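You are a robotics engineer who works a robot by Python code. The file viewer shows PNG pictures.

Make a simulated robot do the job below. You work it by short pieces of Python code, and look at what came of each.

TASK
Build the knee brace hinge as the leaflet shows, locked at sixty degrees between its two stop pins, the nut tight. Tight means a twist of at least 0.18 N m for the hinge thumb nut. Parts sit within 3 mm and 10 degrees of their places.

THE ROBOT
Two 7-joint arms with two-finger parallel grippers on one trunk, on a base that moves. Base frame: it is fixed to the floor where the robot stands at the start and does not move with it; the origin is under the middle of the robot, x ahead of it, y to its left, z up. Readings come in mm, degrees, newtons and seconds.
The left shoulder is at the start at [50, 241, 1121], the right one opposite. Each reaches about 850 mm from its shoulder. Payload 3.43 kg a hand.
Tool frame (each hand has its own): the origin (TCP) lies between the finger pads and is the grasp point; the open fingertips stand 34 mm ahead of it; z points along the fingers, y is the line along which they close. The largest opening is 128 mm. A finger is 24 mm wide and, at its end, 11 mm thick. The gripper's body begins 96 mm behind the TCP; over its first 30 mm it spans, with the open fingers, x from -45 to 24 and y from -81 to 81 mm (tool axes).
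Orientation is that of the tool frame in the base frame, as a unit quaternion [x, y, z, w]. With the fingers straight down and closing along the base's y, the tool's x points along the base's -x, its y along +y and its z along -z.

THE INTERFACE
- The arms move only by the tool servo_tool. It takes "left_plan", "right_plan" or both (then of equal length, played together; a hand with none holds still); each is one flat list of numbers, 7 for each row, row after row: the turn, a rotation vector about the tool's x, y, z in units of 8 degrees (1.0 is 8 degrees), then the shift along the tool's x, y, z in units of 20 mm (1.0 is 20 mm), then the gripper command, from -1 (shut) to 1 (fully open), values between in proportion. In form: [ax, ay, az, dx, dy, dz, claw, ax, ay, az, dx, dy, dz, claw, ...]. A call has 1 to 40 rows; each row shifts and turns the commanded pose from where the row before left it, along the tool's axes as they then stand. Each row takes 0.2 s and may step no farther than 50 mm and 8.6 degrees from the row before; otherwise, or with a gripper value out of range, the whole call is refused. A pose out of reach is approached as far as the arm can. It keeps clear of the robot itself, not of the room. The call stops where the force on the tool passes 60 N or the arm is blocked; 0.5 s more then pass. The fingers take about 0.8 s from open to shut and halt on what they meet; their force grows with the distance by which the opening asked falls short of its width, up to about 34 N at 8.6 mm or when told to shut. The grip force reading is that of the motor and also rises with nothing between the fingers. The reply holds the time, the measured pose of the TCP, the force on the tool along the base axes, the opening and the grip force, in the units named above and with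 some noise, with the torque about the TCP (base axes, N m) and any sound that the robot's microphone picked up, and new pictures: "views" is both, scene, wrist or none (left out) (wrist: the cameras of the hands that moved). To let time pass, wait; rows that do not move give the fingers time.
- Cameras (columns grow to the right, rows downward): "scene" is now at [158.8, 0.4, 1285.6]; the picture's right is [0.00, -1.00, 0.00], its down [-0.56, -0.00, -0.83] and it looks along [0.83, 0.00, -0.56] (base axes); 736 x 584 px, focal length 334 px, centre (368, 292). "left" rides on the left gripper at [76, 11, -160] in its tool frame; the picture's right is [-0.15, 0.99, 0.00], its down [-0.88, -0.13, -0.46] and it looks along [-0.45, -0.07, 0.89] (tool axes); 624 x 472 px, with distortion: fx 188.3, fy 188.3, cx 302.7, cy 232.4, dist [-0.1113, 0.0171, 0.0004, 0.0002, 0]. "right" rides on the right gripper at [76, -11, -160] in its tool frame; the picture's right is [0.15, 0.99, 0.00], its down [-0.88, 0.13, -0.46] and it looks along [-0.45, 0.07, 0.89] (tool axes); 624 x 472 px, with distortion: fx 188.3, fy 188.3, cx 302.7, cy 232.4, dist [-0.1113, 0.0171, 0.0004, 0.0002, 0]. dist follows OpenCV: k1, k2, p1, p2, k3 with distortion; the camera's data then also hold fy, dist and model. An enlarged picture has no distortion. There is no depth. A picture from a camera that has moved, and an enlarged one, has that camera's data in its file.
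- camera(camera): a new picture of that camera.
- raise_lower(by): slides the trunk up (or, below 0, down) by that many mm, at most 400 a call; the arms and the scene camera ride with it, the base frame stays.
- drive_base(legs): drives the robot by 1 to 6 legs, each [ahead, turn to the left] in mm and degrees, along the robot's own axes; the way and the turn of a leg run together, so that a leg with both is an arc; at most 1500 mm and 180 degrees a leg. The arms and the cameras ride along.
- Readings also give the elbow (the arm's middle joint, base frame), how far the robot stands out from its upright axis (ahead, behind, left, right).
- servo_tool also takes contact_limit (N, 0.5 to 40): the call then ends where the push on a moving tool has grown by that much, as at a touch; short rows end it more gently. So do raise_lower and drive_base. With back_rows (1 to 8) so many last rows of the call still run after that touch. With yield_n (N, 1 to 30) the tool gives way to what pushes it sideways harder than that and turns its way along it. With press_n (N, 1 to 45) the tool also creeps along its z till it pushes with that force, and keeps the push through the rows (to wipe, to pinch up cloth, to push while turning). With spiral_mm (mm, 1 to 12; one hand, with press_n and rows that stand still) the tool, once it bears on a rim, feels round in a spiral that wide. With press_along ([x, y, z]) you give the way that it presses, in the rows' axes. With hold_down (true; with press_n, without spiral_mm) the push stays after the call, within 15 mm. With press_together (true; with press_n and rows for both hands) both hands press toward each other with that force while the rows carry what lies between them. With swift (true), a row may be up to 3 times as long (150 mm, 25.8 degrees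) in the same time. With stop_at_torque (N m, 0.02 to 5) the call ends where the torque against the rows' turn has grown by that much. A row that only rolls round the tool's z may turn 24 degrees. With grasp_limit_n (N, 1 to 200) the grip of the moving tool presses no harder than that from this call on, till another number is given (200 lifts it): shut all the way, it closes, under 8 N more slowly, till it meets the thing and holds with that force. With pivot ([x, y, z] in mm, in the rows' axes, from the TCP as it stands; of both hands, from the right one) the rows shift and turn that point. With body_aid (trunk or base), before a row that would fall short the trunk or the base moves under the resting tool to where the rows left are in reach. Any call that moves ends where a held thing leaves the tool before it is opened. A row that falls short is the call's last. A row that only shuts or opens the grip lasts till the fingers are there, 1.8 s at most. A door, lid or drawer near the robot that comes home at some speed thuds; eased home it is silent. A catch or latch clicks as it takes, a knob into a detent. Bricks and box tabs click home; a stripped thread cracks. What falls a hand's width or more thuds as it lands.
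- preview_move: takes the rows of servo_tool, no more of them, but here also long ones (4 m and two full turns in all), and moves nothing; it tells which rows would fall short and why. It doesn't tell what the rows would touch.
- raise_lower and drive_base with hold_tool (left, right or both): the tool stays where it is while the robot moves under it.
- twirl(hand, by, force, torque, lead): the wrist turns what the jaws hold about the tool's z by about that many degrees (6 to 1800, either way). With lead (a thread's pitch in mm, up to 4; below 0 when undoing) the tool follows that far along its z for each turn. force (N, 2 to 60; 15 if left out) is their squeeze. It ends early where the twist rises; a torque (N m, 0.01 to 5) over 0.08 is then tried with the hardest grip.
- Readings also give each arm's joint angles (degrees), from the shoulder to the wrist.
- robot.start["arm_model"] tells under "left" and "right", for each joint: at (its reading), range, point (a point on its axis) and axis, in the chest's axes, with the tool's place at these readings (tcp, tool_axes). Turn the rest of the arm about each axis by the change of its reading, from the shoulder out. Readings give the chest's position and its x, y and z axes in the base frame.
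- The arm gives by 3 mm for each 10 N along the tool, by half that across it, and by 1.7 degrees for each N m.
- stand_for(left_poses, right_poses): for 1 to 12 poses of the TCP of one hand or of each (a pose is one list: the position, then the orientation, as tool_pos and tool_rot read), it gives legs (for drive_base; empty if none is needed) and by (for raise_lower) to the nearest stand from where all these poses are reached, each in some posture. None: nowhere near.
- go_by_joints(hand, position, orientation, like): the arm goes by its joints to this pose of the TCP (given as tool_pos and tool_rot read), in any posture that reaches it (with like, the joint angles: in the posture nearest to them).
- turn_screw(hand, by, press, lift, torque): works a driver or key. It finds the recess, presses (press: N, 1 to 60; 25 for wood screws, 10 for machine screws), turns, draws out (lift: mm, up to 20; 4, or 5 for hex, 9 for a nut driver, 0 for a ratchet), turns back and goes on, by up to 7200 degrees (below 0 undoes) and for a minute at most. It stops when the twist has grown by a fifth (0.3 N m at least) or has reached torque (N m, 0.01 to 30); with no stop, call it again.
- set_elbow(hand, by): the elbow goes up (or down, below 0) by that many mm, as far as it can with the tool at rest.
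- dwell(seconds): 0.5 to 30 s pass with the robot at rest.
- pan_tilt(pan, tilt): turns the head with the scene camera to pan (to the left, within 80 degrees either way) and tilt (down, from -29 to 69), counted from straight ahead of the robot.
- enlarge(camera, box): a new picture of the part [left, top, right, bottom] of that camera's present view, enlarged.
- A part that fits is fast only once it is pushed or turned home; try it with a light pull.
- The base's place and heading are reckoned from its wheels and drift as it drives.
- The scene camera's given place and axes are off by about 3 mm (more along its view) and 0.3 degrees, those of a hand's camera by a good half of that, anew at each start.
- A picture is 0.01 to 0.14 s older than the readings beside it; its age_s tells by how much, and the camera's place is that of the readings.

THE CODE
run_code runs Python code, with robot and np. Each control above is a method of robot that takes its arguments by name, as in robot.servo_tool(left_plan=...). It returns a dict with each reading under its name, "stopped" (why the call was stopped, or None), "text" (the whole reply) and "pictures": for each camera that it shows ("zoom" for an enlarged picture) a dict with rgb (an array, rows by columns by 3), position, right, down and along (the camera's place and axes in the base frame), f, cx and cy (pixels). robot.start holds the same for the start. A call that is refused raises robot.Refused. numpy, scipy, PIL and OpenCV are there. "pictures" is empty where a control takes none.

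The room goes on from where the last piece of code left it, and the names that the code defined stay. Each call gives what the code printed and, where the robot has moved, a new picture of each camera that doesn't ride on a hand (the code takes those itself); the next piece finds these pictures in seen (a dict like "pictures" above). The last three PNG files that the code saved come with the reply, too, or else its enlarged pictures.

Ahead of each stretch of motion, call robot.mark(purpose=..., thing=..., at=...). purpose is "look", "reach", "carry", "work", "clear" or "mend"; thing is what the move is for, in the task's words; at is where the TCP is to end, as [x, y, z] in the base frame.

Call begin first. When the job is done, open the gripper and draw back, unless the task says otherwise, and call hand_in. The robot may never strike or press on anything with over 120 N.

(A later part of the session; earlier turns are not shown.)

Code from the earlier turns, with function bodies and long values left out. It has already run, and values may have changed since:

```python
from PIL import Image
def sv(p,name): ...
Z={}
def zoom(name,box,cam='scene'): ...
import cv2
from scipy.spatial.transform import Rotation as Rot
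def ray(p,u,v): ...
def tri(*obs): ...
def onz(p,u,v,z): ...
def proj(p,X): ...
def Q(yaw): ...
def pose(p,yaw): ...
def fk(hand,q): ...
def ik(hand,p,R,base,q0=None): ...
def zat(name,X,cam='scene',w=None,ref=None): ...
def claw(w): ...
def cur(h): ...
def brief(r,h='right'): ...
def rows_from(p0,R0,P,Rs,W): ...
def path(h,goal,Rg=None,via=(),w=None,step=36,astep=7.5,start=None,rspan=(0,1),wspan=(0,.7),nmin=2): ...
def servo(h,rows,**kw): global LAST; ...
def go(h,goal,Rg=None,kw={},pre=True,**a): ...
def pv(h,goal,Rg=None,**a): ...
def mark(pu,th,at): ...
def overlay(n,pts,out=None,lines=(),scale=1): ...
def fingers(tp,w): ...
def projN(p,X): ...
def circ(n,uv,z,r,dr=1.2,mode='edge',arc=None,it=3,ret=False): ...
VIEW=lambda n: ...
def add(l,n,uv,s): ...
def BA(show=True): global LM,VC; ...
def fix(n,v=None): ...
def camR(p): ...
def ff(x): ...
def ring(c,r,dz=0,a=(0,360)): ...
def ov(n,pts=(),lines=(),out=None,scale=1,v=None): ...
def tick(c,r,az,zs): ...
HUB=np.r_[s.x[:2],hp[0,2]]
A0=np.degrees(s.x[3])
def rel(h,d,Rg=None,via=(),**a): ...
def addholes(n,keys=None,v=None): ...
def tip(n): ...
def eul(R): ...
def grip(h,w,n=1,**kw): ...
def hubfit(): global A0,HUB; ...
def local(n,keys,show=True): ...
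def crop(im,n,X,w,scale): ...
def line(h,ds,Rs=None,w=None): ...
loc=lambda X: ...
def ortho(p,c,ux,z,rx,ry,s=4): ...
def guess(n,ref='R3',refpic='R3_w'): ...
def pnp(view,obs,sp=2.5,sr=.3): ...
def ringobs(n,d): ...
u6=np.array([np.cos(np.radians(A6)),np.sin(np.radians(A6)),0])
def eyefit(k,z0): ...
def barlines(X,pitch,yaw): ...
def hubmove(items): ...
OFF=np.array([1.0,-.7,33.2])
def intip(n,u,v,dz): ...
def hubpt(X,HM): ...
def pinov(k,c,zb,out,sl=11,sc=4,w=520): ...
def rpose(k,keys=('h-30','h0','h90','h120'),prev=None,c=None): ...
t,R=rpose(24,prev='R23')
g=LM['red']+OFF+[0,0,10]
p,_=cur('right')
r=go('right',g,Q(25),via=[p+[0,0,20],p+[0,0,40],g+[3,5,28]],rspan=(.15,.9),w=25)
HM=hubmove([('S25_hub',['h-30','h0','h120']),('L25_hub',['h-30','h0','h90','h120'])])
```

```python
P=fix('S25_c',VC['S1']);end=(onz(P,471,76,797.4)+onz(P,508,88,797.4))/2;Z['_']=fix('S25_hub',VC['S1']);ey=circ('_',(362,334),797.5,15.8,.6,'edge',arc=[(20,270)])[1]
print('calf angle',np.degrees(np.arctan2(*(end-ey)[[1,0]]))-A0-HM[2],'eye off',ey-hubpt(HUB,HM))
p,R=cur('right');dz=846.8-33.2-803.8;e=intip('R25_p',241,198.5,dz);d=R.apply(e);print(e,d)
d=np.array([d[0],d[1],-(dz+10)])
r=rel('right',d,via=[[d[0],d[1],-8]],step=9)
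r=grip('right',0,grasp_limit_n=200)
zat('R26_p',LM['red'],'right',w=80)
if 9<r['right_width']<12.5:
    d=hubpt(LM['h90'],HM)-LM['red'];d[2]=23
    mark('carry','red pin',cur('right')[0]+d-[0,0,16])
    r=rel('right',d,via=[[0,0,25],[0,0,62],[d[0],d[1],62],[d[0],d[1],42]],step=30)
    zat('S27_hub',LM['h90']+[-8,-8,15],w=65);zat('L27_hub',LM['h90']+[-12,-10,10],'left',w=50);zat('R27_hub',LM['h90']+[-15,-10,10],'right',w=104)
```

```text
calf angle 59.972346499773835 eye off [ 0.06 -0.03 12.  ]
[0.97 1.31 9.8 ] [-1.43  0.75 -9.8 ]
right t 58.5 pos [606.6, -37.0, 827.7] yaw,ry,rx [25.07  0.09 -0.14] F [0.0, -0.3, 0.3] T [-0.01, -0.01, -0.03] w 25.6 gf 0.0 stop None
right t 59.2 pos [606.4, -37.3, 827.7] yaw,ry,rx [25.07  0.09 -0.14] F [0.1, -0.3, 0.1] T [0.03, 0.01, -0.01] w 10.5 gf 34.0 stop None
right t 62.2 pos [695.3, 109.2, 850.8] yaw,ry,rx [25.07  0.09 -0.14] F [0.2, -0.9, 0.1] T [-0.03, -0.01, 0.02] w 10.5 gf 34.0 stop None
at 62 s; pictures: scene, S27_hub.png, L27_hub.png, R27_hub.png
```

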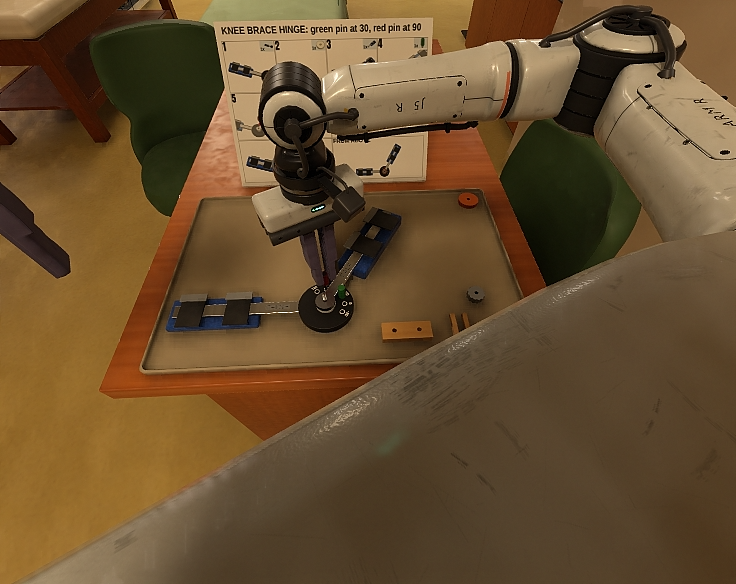

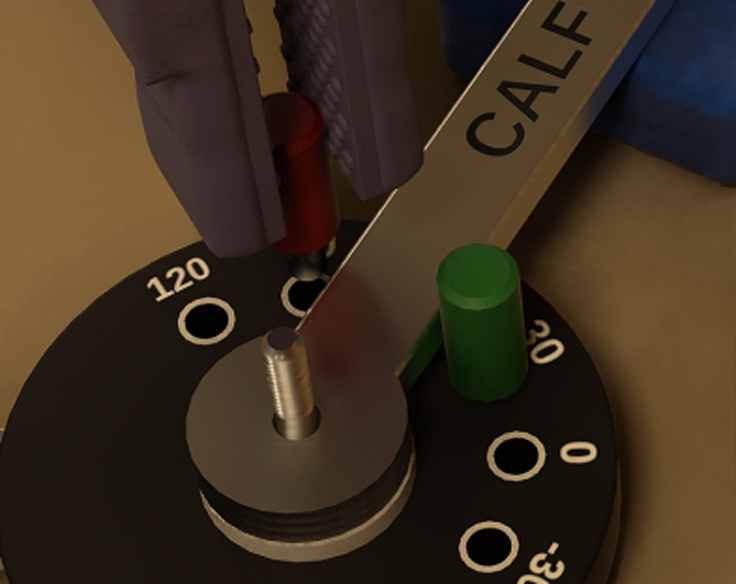

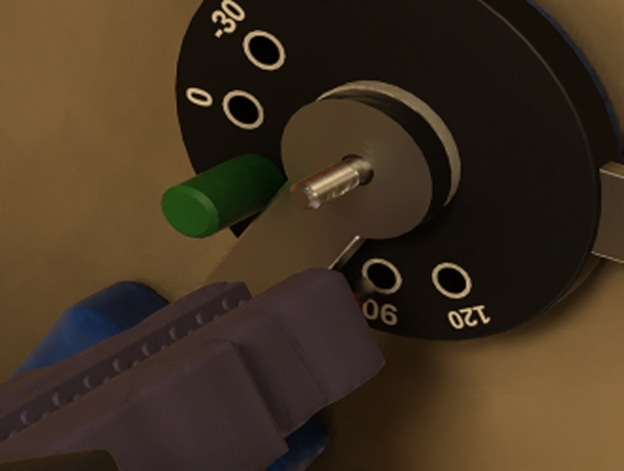

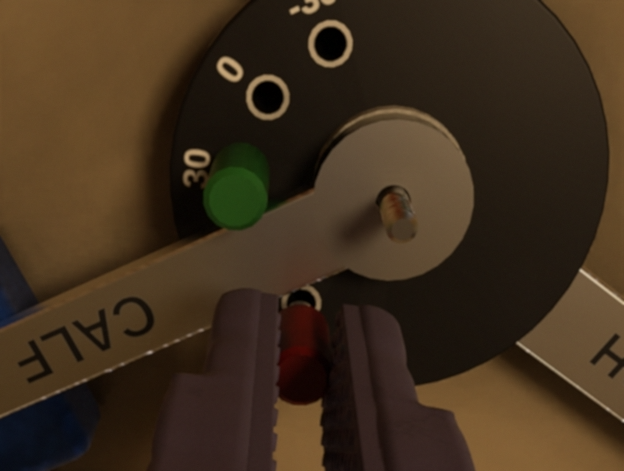

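```python
local('S27_hub',['h0','h120']);local('L27_hub',['h0','h120'])
o=ringobs('R27_hub',{'h-30':(330,43),'h0':(268,97)});o.append((LM['top'],'R27_hub',(402,228),1.5))
Z['_']=Z['R27_hub'];c=circ('_',(301,306),785,3.8,.9,'ridge',arc=[(125,285)]);print(c);o.append(('h90','R27_hub',c[0],1.0))
c=circ('_',(389,165),785,45.5,1.0,'up',arc=[(20,60),(110,170),(240,290)]);print(c)
pnp('R27',o);Z['R27_hub*']=fix('R27_hub');t,R=tip('R27_hub');print(t-LM['h90'],eul(R))
print('green top',tri(('S27_hub*',478,271),('L27_hub*',187,213))[0]-LM['h30'])
def pinov(k,c,zb,out,sl=11,sc=4):
    c=np.array([c[0],c[1],zb]);ims=[]
    for n in[f'S{k}_hub*',f'L{k}_hub*',f'R{k}_hub*']:
        az=np.degrees(np.arctan2(*(Z[n]['position']-c)[[1,0]]));a=(az-90,az+90)
        L=[ring(c,6,1,a),ring(c,6,24),ring(c,2.9,-sl,a),ring([c[0],c[1],785.5],4.4,0,a)]
        X=c+[0,0,5];H_=900
        def cr(im):
            u,v=(proj(n,X)*sc).astype(int);im=np.pad(im,((H_,H_),(H_,H_),(0,0)));ww=700 if n[0]=='L' else 400;return im[v+H_-440:v+H_+480,u+H_-ww//2:u+H_+ww//2]
        ims.append(cr((255*(overlay(n,[],None,L,sc)/255.)**.8).astype('uint8')))
    Image.fromarray(np.hstack(ims)).save(out)
pinov(27,LM['h90'],802,'o1.png',sl=10)
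```

```text
S27_hub shift px [[4.7, -1.8], [3.9, -1.1]]
L27_hub shift px [[-2.5, 0.7], [-2.2, 0.2]]
(array([301.5 , 303.25]), array([692.83, 107.24, 785.  ]), np.float64(3.6930843101664745), 0.07521538279270601)
(array([390.41, 165.4 ]), array([658.47, 106.11, 785.  ]), np.float64(45.84047607610863), 0.433383812503763)
pnp R27 [-0.61  1.88  3.27  0.07 -0.08  0.01] res [-0.   0.  -0.1 -0.1  0.5 -0.1 -0.2  0.3]
[ 0.06 -0.42 32.73] [25.05  0.1  -0.25]
green top [-0.22 -0.33 25.51]
at 62 s; pictures: o1.png
```

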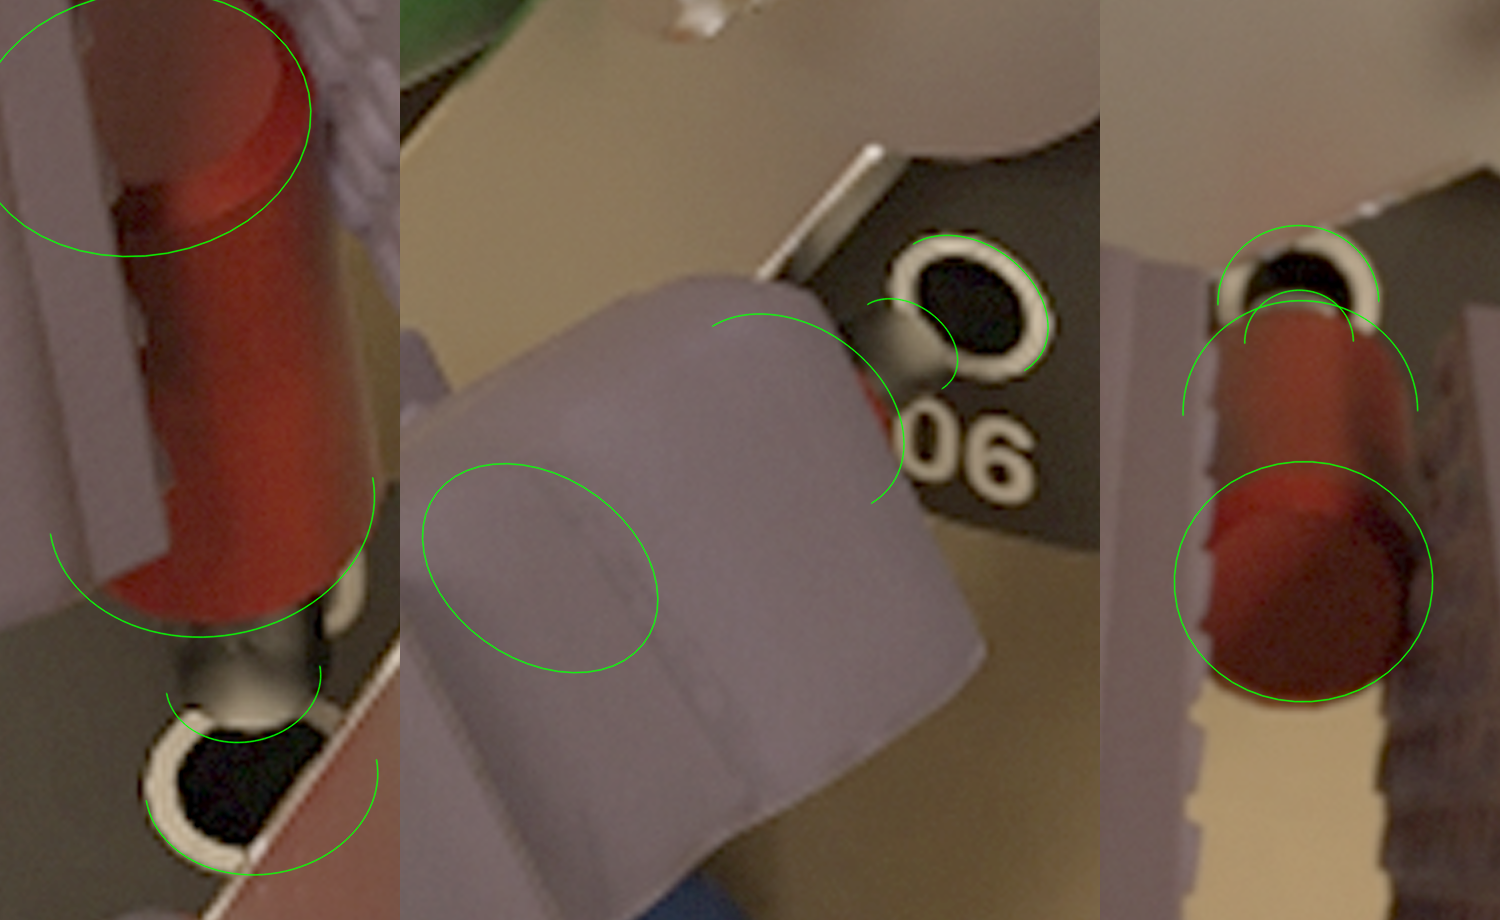

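```python
def side(n,c,zr,hw=10,s=22,g=.5):
    p=Z[n];a=p['position']-c;a[2]=0;a/=np.linalg.norm(a);l=np.cross([0,0,1],a)  # picture's right when looking from the camera
    x,z=np.meshgrid(np.arange(-hw,hw,1/s),np.arange(zr[1],zr[0],-1/s*1.5))
    X=np.array([c[0],c[1],0])+x[...,None]*l+z[...,None]*np.array([0,0,1]);U=(projN(p,X)-.5).astype('float32')
    im=cv2.remap(np.ascontiguousarray(p['rgb']).astype('uint8'),U[...,0],U[...,1],cv2.INTER_CUBIC);im=(255*(im/255.)**g).astype('uint8')
    for xx in(-6,-2.9,0,2.9,6):
        for y in range(0,im.shape[0],24):cv2.line(im,(int(round((xx+hw)*s)),y),(int(round((xx+hw)*s)),y+8),(0,255,0),1)
    print(n,'right =',l);return im
Image.fromarray(np.hstack([side(n,LM['h90'],(772,838)) for n in['S27_hub*','L27_hub*','R27_hub*']])).save('o1.png')
print(intip('R27_hub',301,379,-10),intip('R20_hub',286,347,-9.5))
```

```text
S27_hub* right = [ 0.12 -0.99  0.  ]
L27_hub* right = [-0.71 -0.71  0.  ]
R27_hub* right = [ 0.57 -0.82  0.  ]
[ -0.3    0.09 -10.  ] [-0.38  0.74 -9.5 ]
at 62 s; pictures: o1.png
```

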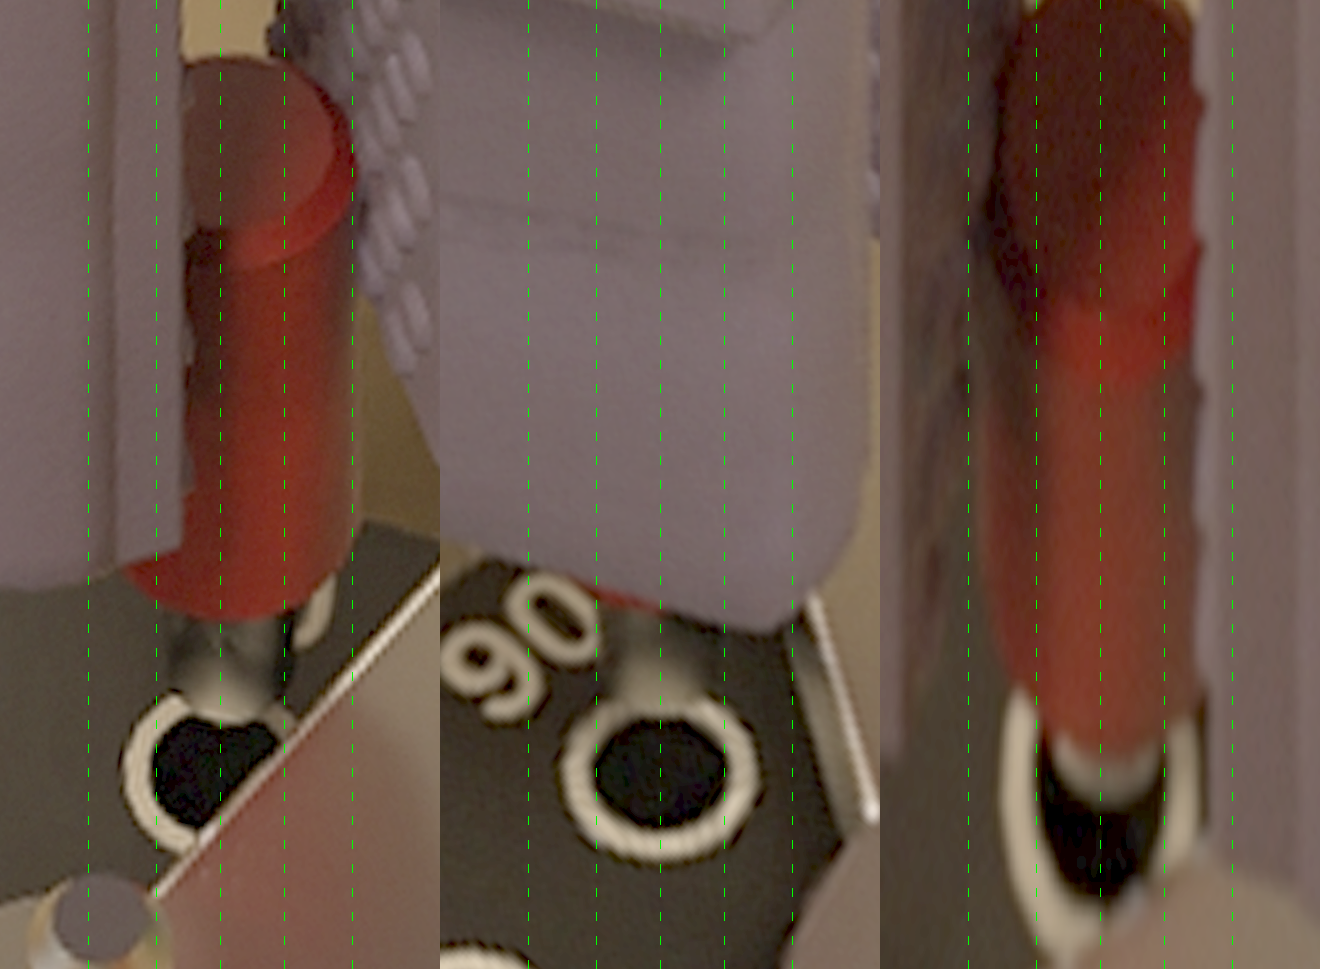

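```python
r=servo('right',line('right',[[-.45,.38,-z] for z in [1.5,3.2]]))
zat('S28_hub',LM['h90']+[-8,-8,15],w=65);zat('L28_hub',LM['h90']+[-12,-10,10],'left',w=50)
local('S28_hub',['h0','h120']);local('L28_hub',['h0','h120'])
t,R=rpose(28,keys=('h-30','h0'),prev='R27',c=LM['h90']+[-20,-10,10]);print(t-LM['h90'])
Image.fromarray(np.hstack([side(n,LM['h90'],(772,838)) for n in['S28_hub*','L28_hub*','R28_hub*']])).save('o1.png')
```

```text
right t 62.9 pos [694.0, 110.6, 849.0] yaw,ry,rx [25.07  0.09 -0.14] F [0.1, 0.4, 0.0] T [-0.01, -0.01, 0.0] w 10.5 gf 34.1 stop None
S28_hub shift px [[4.3, -1.3], [3.4, -1.0]]
L28_hub shift px [[-2.1, 0.7], [-1.7, 0.3]]
pnp R28 [ 0.07  0.97  1.42  0.06 -0.02  0.  ] res [ 0.3 -0.2 -0.3  0.2]
[-0.53  0.62 28.22]
S28_hub* right = [ 0.12 -0.99  0.  ]
L28_hub* right = [-0.71 -0.71  0.  ]
R28_hub* right = [ 0.56 -0.83  0.  ]
at 63 s; pictures: scene, L28_hub.png, R28_hub.png, o1.png
```

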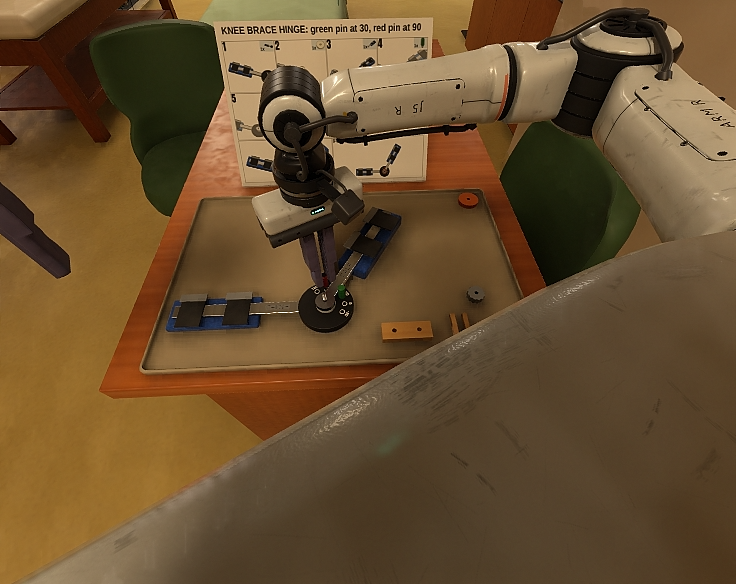

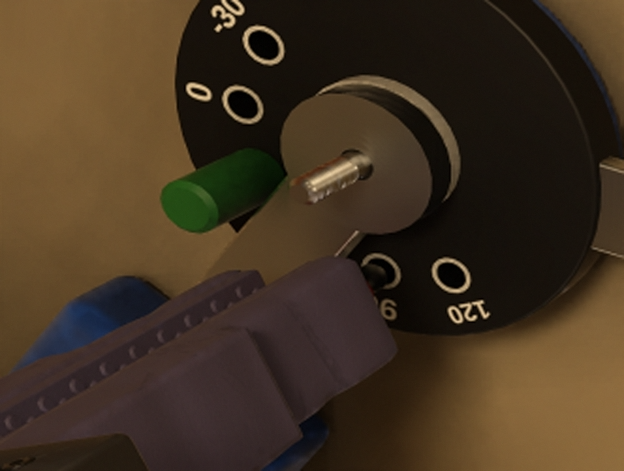

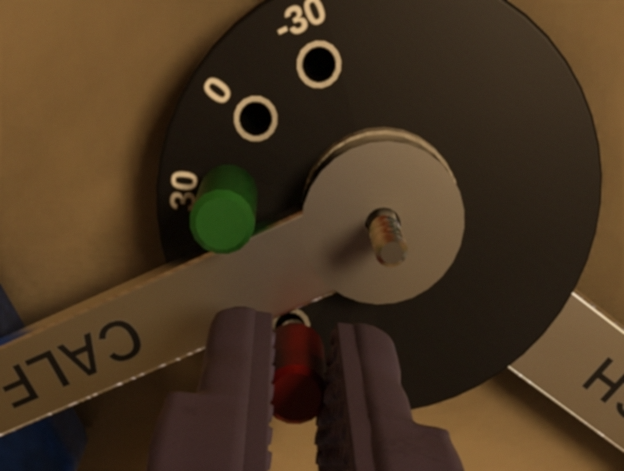

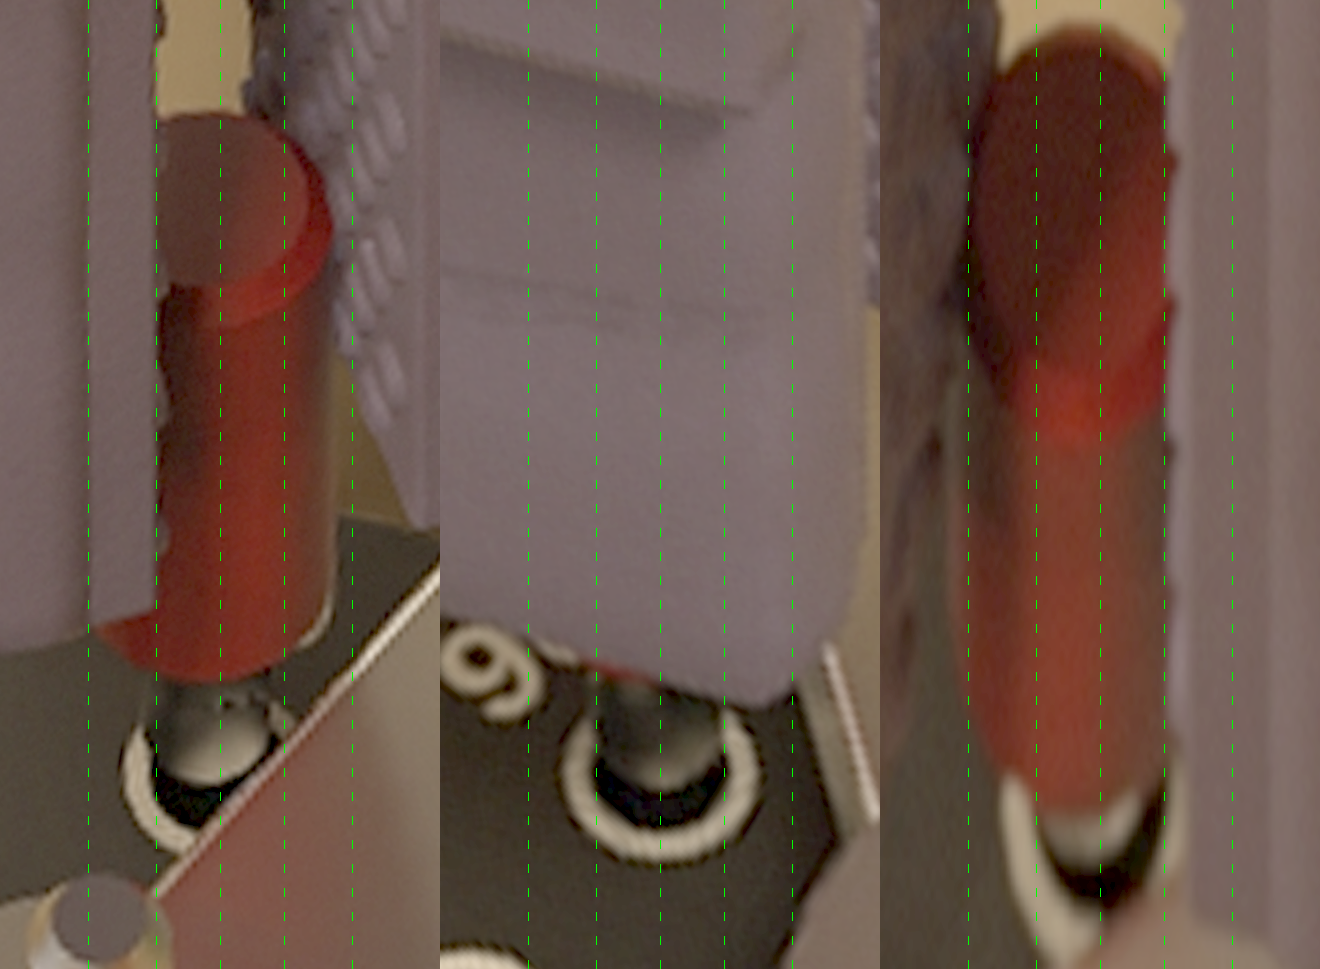

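```python
r=servo('right',line('right',[[.55,-.55,-.3],[.55,-.55,-.4]]))
def pinlook(k,prev):
    zat(f'S{k}_hub',LM['h90']+[-8,-8,15],w=65);zat(f'L{k}_hub',LM['h90']+[-12,-10,10],'left',w=50)
    local(f'S{k}_hub',['h0','h120']);local(f'L{k}_hub',['h0','h120'])
    t,R=rpose(k,keys=('h-30','h0'),prev=prev,c=LM['h90']+[-20,-10,10]);print(t-LM['h90'])
    Image.fromarray(np.hstack([side(n,LM['h90'],(772,838)) for n in[f'S{k}_hub*',f'L{k}_hub*',f'R{k}_hub*']])).save('o1.png')
pinlook(29,'R28')
```

```text
right t 63.4 pos [694.3, 108.7, 848.1] yaw,ry,rx [25.07  0.09 -0.14] F [0.1, -0.2, -0.7] T [0.03, -0.01, -0.01] w 10.5 gf 33.9 stop None
S29_hub shift px [[4.7, -1.8], [3.9, -1.3]]
L29_hub shift px [[-2.8, 0.5], [-2.4, 0.1]]
pnp R29 [-0.68  0.79  1.26  0.05  0.03  0.01] res [ 0.2 -0.2 -0.2  0.2]
[-0.51 -0.32 27.92]
S29_hub* right = [ 0.12 -0.99  0.  ]
L29_hub* right = [-0.71 -0.71  0.  ]
R29_hub* right = [ 0.57 -0.82  0.  ]
at 63 s; pictures: scene, L29_hub.png, R29_hub.png, o1.png
```

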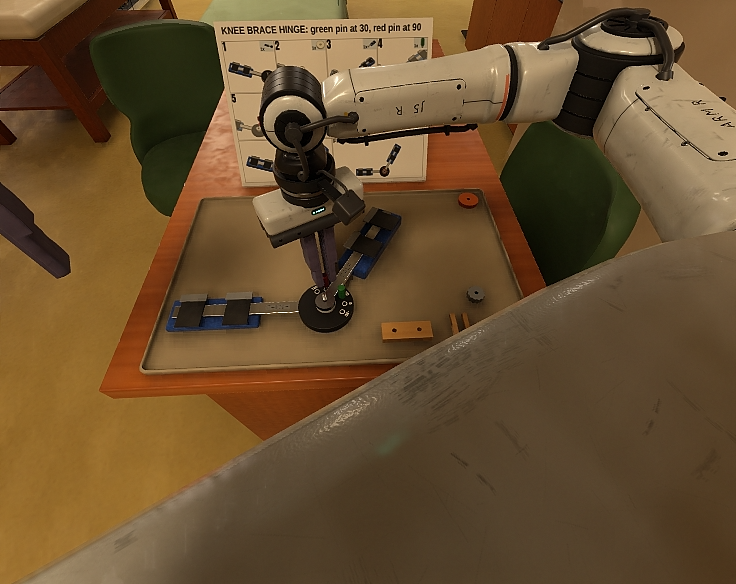

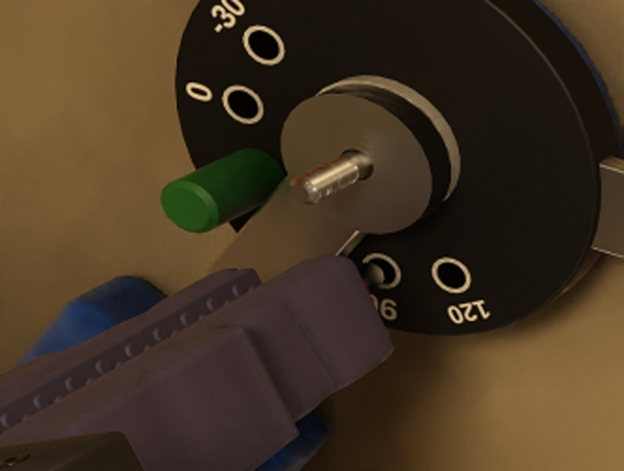

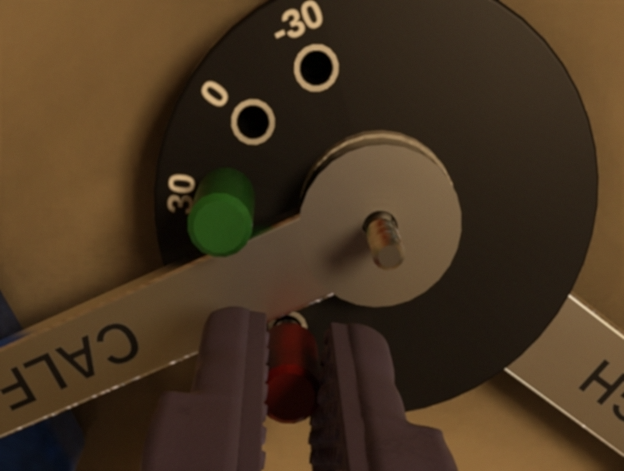

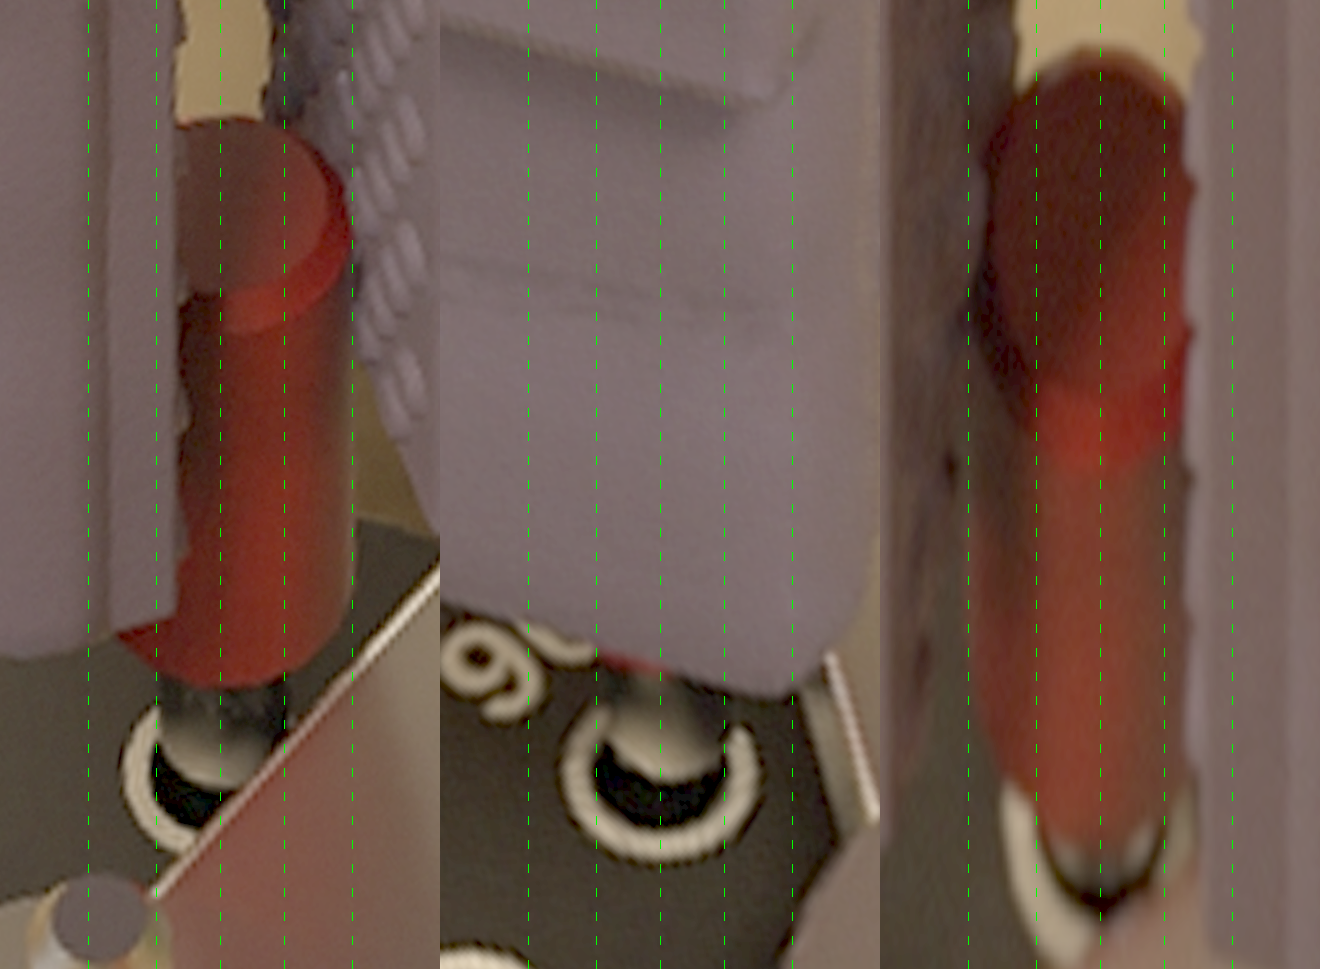

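```python
ds=[[.3,.2,-z] for z in [.2,.8,2,4,7,10,12.5,14]]
r=servo('right',line('right',ds),contact_limit=8);print(r['text'].split('head pan')[1])
pinlook(30,'R29')
```

```text
right t 65.2 pos [694.0, 110.5, 835.2] yaw,ry,rx [25.07  0.09 -0.14] F [0.1, -0.7, 0.9] T [-0.01, -0.01, -0.01] w 10.5 gf 34.0 stop None
, tilt: [-29.9, 54.9]
skip S30_hub h120 3.711236799899149 0.1293088773148332
S30_hub shift px [[4.9, -1.7]]
L30_hub shift px [[-3.0, 0.6], [-2.5, 0.3]]
pnp R30 [ 0.64  0.51  0.84  0.03 -0.04 -0.02] res [ 0.2 -0.  -0.2  0.1]
[ 0.22  0.31 15.31]
S30_hub* right = [ 0.12 -0.99  0.  ]
L30_hub* right = [-0.71 -0.71  0.  ]
R30_hub* right = [ 0.56 -0.83  0.  ]
at 65 s; pictures: scene, L30_hub.png, R30_hub.png, o1.png
```

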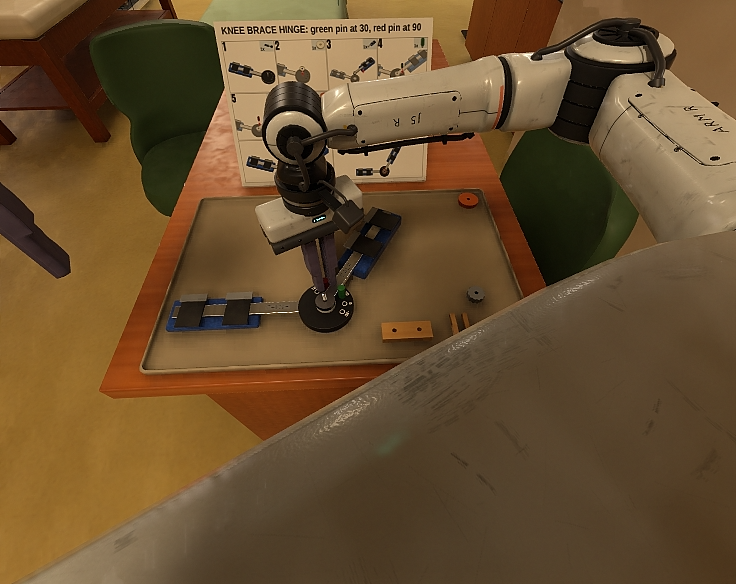

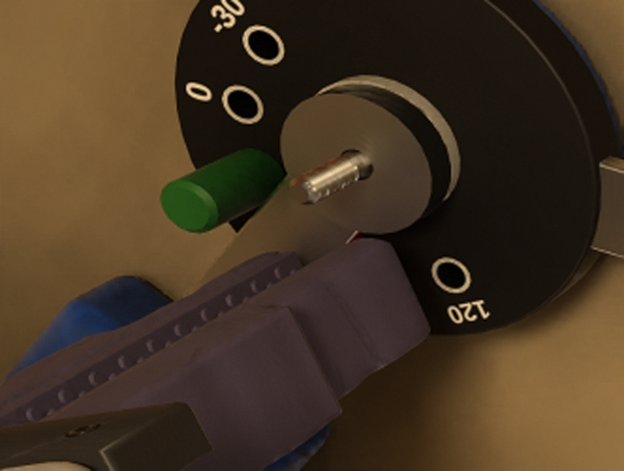

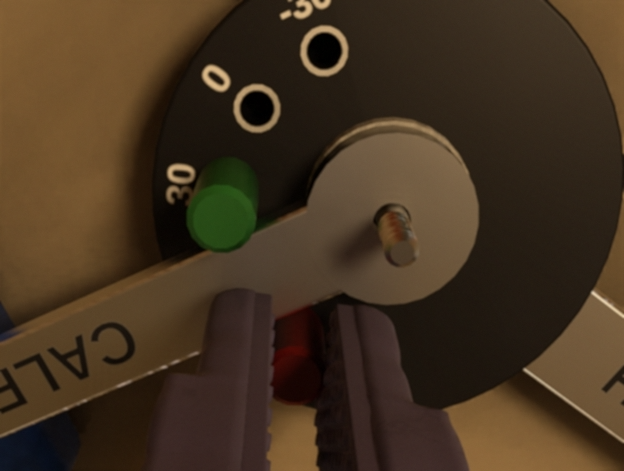

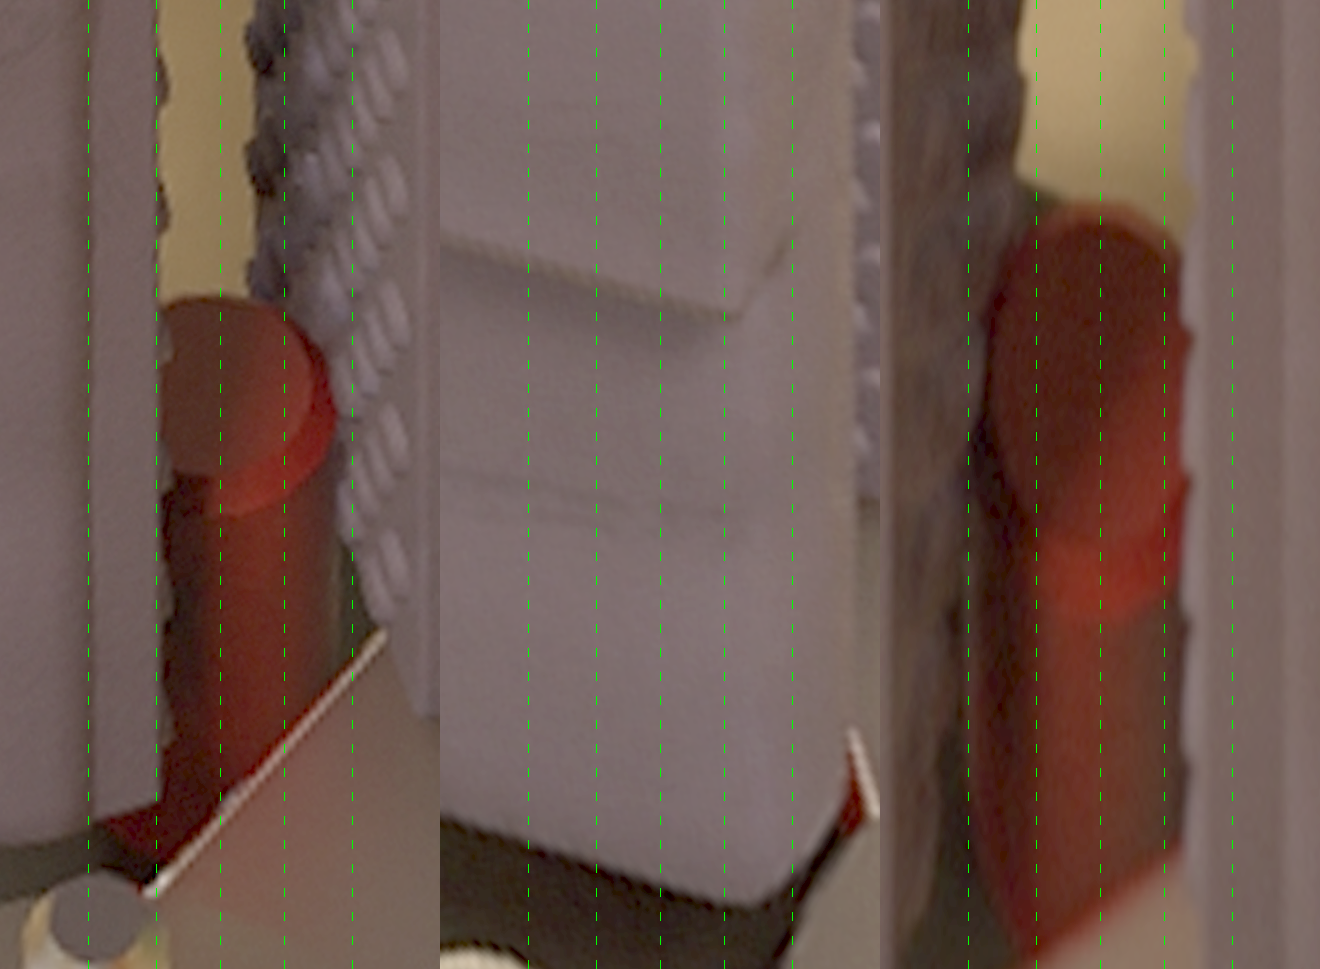

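```python
mark('work','red pin',cur('right')[0])
r=servo('right',line('right',[[0,0,-1],[0,0,-1.7]]))
mark('clear','red pin',cur('right')[0])
r=grip('right',22)
Bc=fix('B_cap');Rc_=fix('R1_cap');Lc=fix('L1_cap');C=LM['cap']
ims=[]
for P in(Bc,Rc_,Lc):
    im=ortho(P,C,np.array([1.,0,0]),773,(-60,60),(-60,60),4).copy()
    for yaw in(-33,):
        for s in(-1,1):
            q=Rot.from_euler('z',yaw,degrees=True).apply([[x,s*y,0] for x,y in[(-12.5,26),(12.5,26),(12.5,39),(-12.5,39)]])
            cv2.polylines(im,[np.c_[(q[:,0]+60)*4,(60-q[:,1])*4].astype('int32')],True,(0,255,0),1)
    ims.append(im)
Image.fromarray(np.hstack(ims)).save('o1.png')
p,_=cur('right');g=C+OFF+[0,0,18]
pv('right',g,Q(-35),via=[p+[0,0,25],p+[0,0,50],g+[0,0,50]],rspan=(.1,.9),w=51)
```

```text
right t 65.8 pos [694.0, 110.4, 835.2] yaw,ry,rx [25.07  0.09 -0.14] F [-1.0, -2.0, 6.2] T [-0.05, 0.05, -0.01] w 10.5 gf 33.7 stop None
right t 67.0 pos [693.9, 110.3, 835.2] yaw,ry,rx [25.07  0.09 -0.14] F [-0.2, 0.3, 0.2] T [-0.02, 0.01, -0.01] w 22.5 gf 0.0 stop None
19 every row is in reach
at 67 s; pictures: scene, o1.png
```

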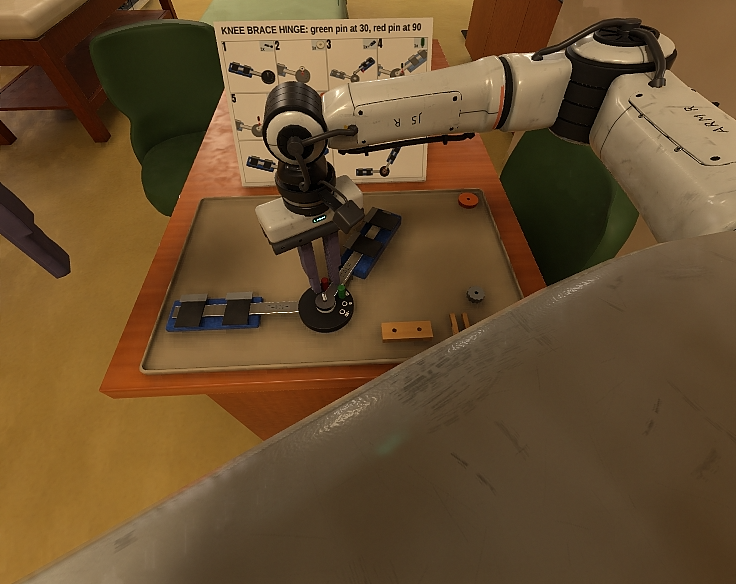

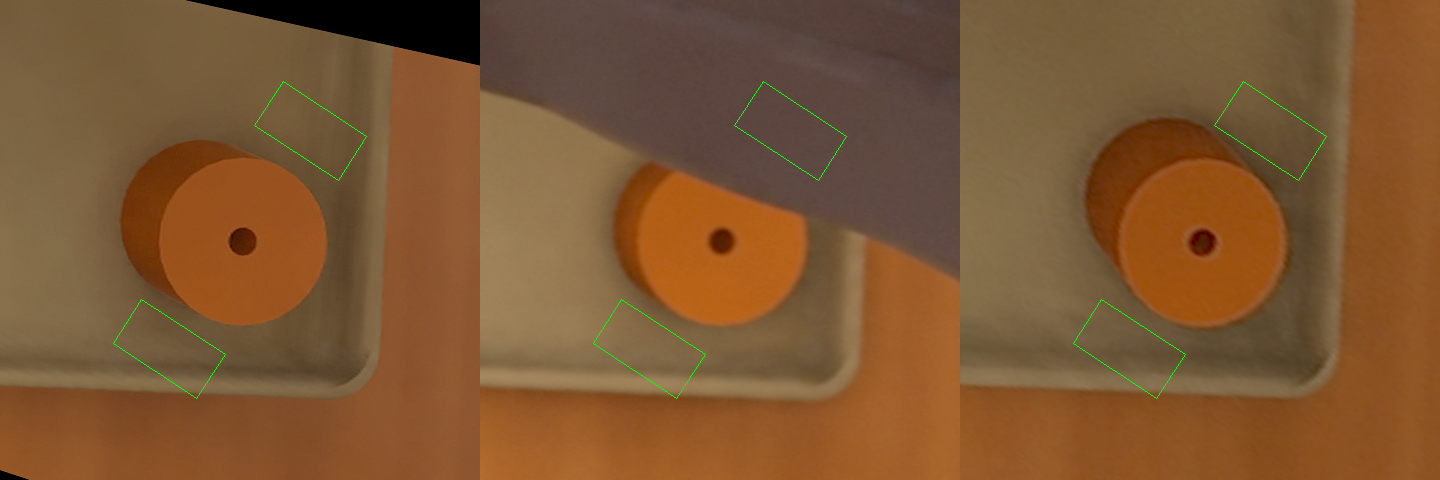

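```python
S0f=fix('S0',VC['S0']);S1f=fix('S1',VC['S1']);L1f=fix('left1',VC['L1'])
print('leaflet bottom right',tri((S1f,425,183),(fix('L1_cap'),350,344)),tri((S0f,414,281),(S1f,425,183)),'top right',tri((S0f,417,178),(S1f,433,22)))
```

```text
leaflet bottom right (array([ 996.34, -123.12,  764.29]), [0.05, 0.05]) (array([1000.58, -124.8 ,  761.78]), [0.74, 0.74]) top right (array([1134.7 , -128.25, 1025.96]), [1.61, 1.61])
at 67 s; pictures: none, as the robot has not moved
```

```python
YC=-42.5;CG=C+Q(YC).apply([6,0,0]);g=CG+OFF+[0,0,13]
mark('reach','orange cap',g-[0,0,20])
p,_=cur('right')
r=go('right',g,Q(YC),via=[p+[0,0,25],p+[0,0,50],g+[-5,8,55]],rspan=(.1,.9),w=48,wspan=(.2,.6))
print(r['right_joint angles'],r['chest position'])
zat('S31_hub',HUB+[10,0,15],w=80);zat('L31_hub',HUB+[10,0,12],'left',w=55);zat('R31_nut',LM['nut'],'right',w=104)
zat('R31_c',C,'right',w=120);zat('S31_c',C+[0,0,8],w=60);zat('L31_c',C+[0,0,8],'left',w=50)
```

```text
right t 71.1 pos [909.8, -198.1, 814.6] yaw,ry,rx [-42.31   0.17   0.19] F [0.6, 1.1, -0.9] T [0.02, 0.0, 0.01] w 46.8 gf 0.0 stop None
[83.6, 60.0, -92.2, 62.0, -89.0, 81.9, -111.1] [226.0, 47.5, 1115.0]
at 71 s; pictures: scene, R31_c.png, S31_c.png, L31_c.png
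```

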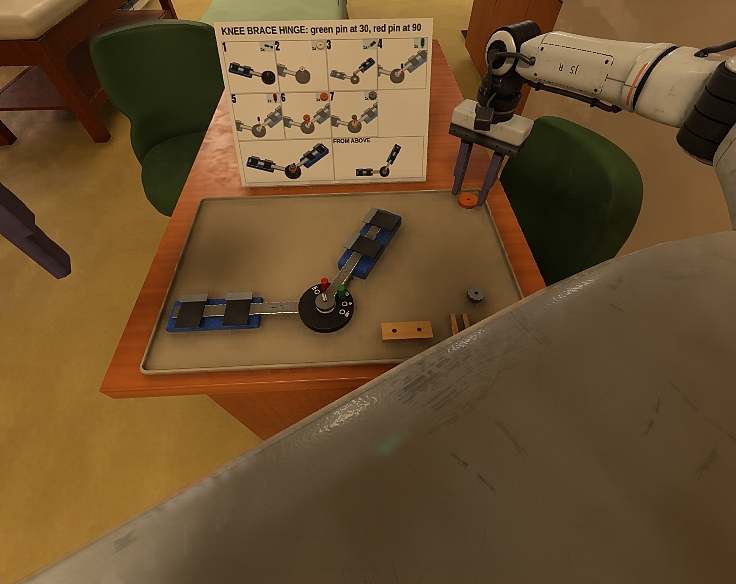

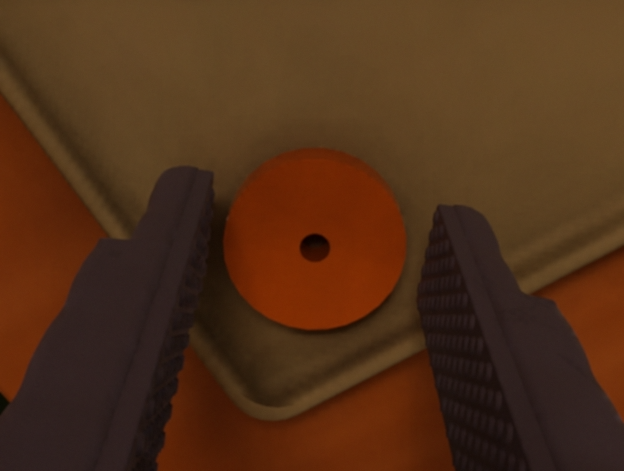

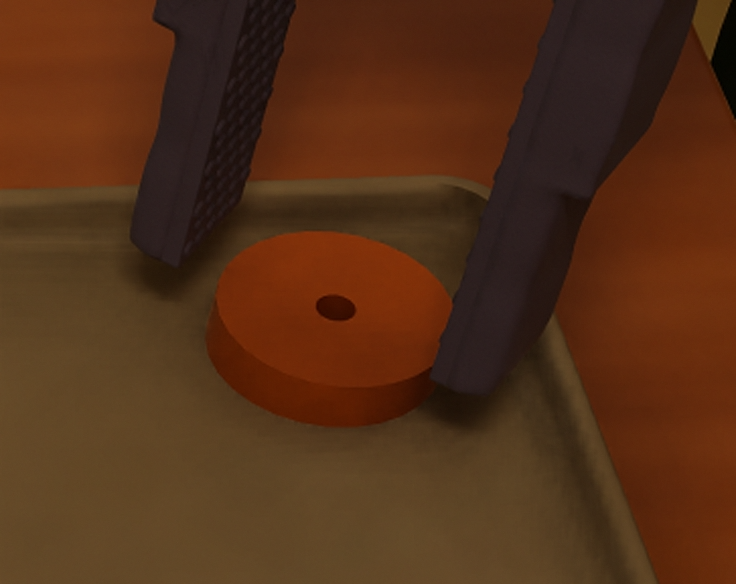

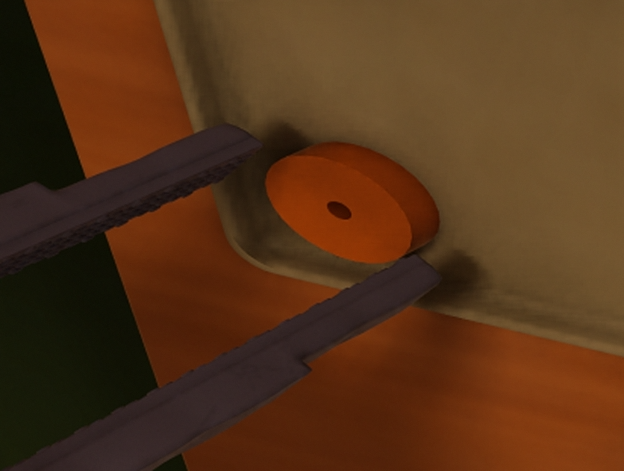

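```python
Sc=fix('S31_c',VC['S1']);Lc=fix('L31_c',VC['L1']);print(proj(Sc,C),proj(Lc,C))
for P,uv in[(Sc,(335.5,307.5)),(Lc,(339,210))]:
    d=np.array(uv)-proj(P,C);P['cx']+=d[0];P['cy']+=d[1]
Z['_']=Sc;print('S radius',circ('_',(335.5,307.5),C[2],21,.8,'edge',arc=[(-50,50),(150,190)])[1:])
a=circ('R31_c',(315,247.5),772,3.5,.6,'up');pnp('R31',[(C,'R31_c',a[0],.5)])
for it in range(2):
    Z['_']=fix('R31_c');b=circ('_',a[0],C[2],21,.9,'edge',arc=[(-130,45)]);print(b,tip('R31_c')[0])
    D=Z['_']['position']-C;VC['R31'][:3]+=D*(20.95/b[2]-1)
t,R=tip('R31_c');print('tip',t,R.inv().apply(C-t))
print('front corners',tri((Sc,178,265),(fix('R31_c'),439,206)),tri((Sc,431,380),(fix('R31_c'),213,172)),tri((Lc,262,145),(fix('R31_c'),213,172)))
im=ortho(fix('R31_c'),C,np.array([1.,0,0]),772,(-60,60),(-60,60),7).copy()
for s in(-1,1):
    q=Q(YC).apply([[x+6,s*y,0] for x,y in[(-12,23.4),(12,23.4),(12,35),(-12,35)]]);cv2.polylines(im,[np.c_[(q[:,0]+60)*7,(60-q[:,1])*7].astype('int32')],True,(0,255,0),1)
Image.fromarray(im).save('o1.png');sv(Z['S31_hub'],'o2.png')
```

```text
[335.58 308.  ] [339.3  210.58]
S radius (array([ 911.81, -199.48,  773.53]), np.float64(20.877305429828215), 0.05307232760999803)
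pnp R31 [-1.42  0.37 -0.54  0.02  0.08 -0.01] res [-0. -0.]
(array([314.87, 247.95]), array([ 911.91, -199.43,  773.53]), np.float64(20.769006690317827), 0.0303611127701231) [ 908.31 -196.27  779.77]
(array([314.87, 247.95]), array([ 911.91, -199.43,  773.53]), np.float64(20.948645458968514), 0.02900835301177196) [ 907.73 -195.88  781.54]
tip [ 907.72 -195.88  781.55] [-5.58  0.22  7.98]
front corners (array([ 915.89, -170.13,  781.94]), [0.09, 0.09]) (array([ 882.84, -206.23,  781.4 ]), [0.14, 0.14]) (array([ 882.76, -205.82,  782.3 ]), [0.06, 0.06])
at 71 s; pictures: o1.png, o2.png
```

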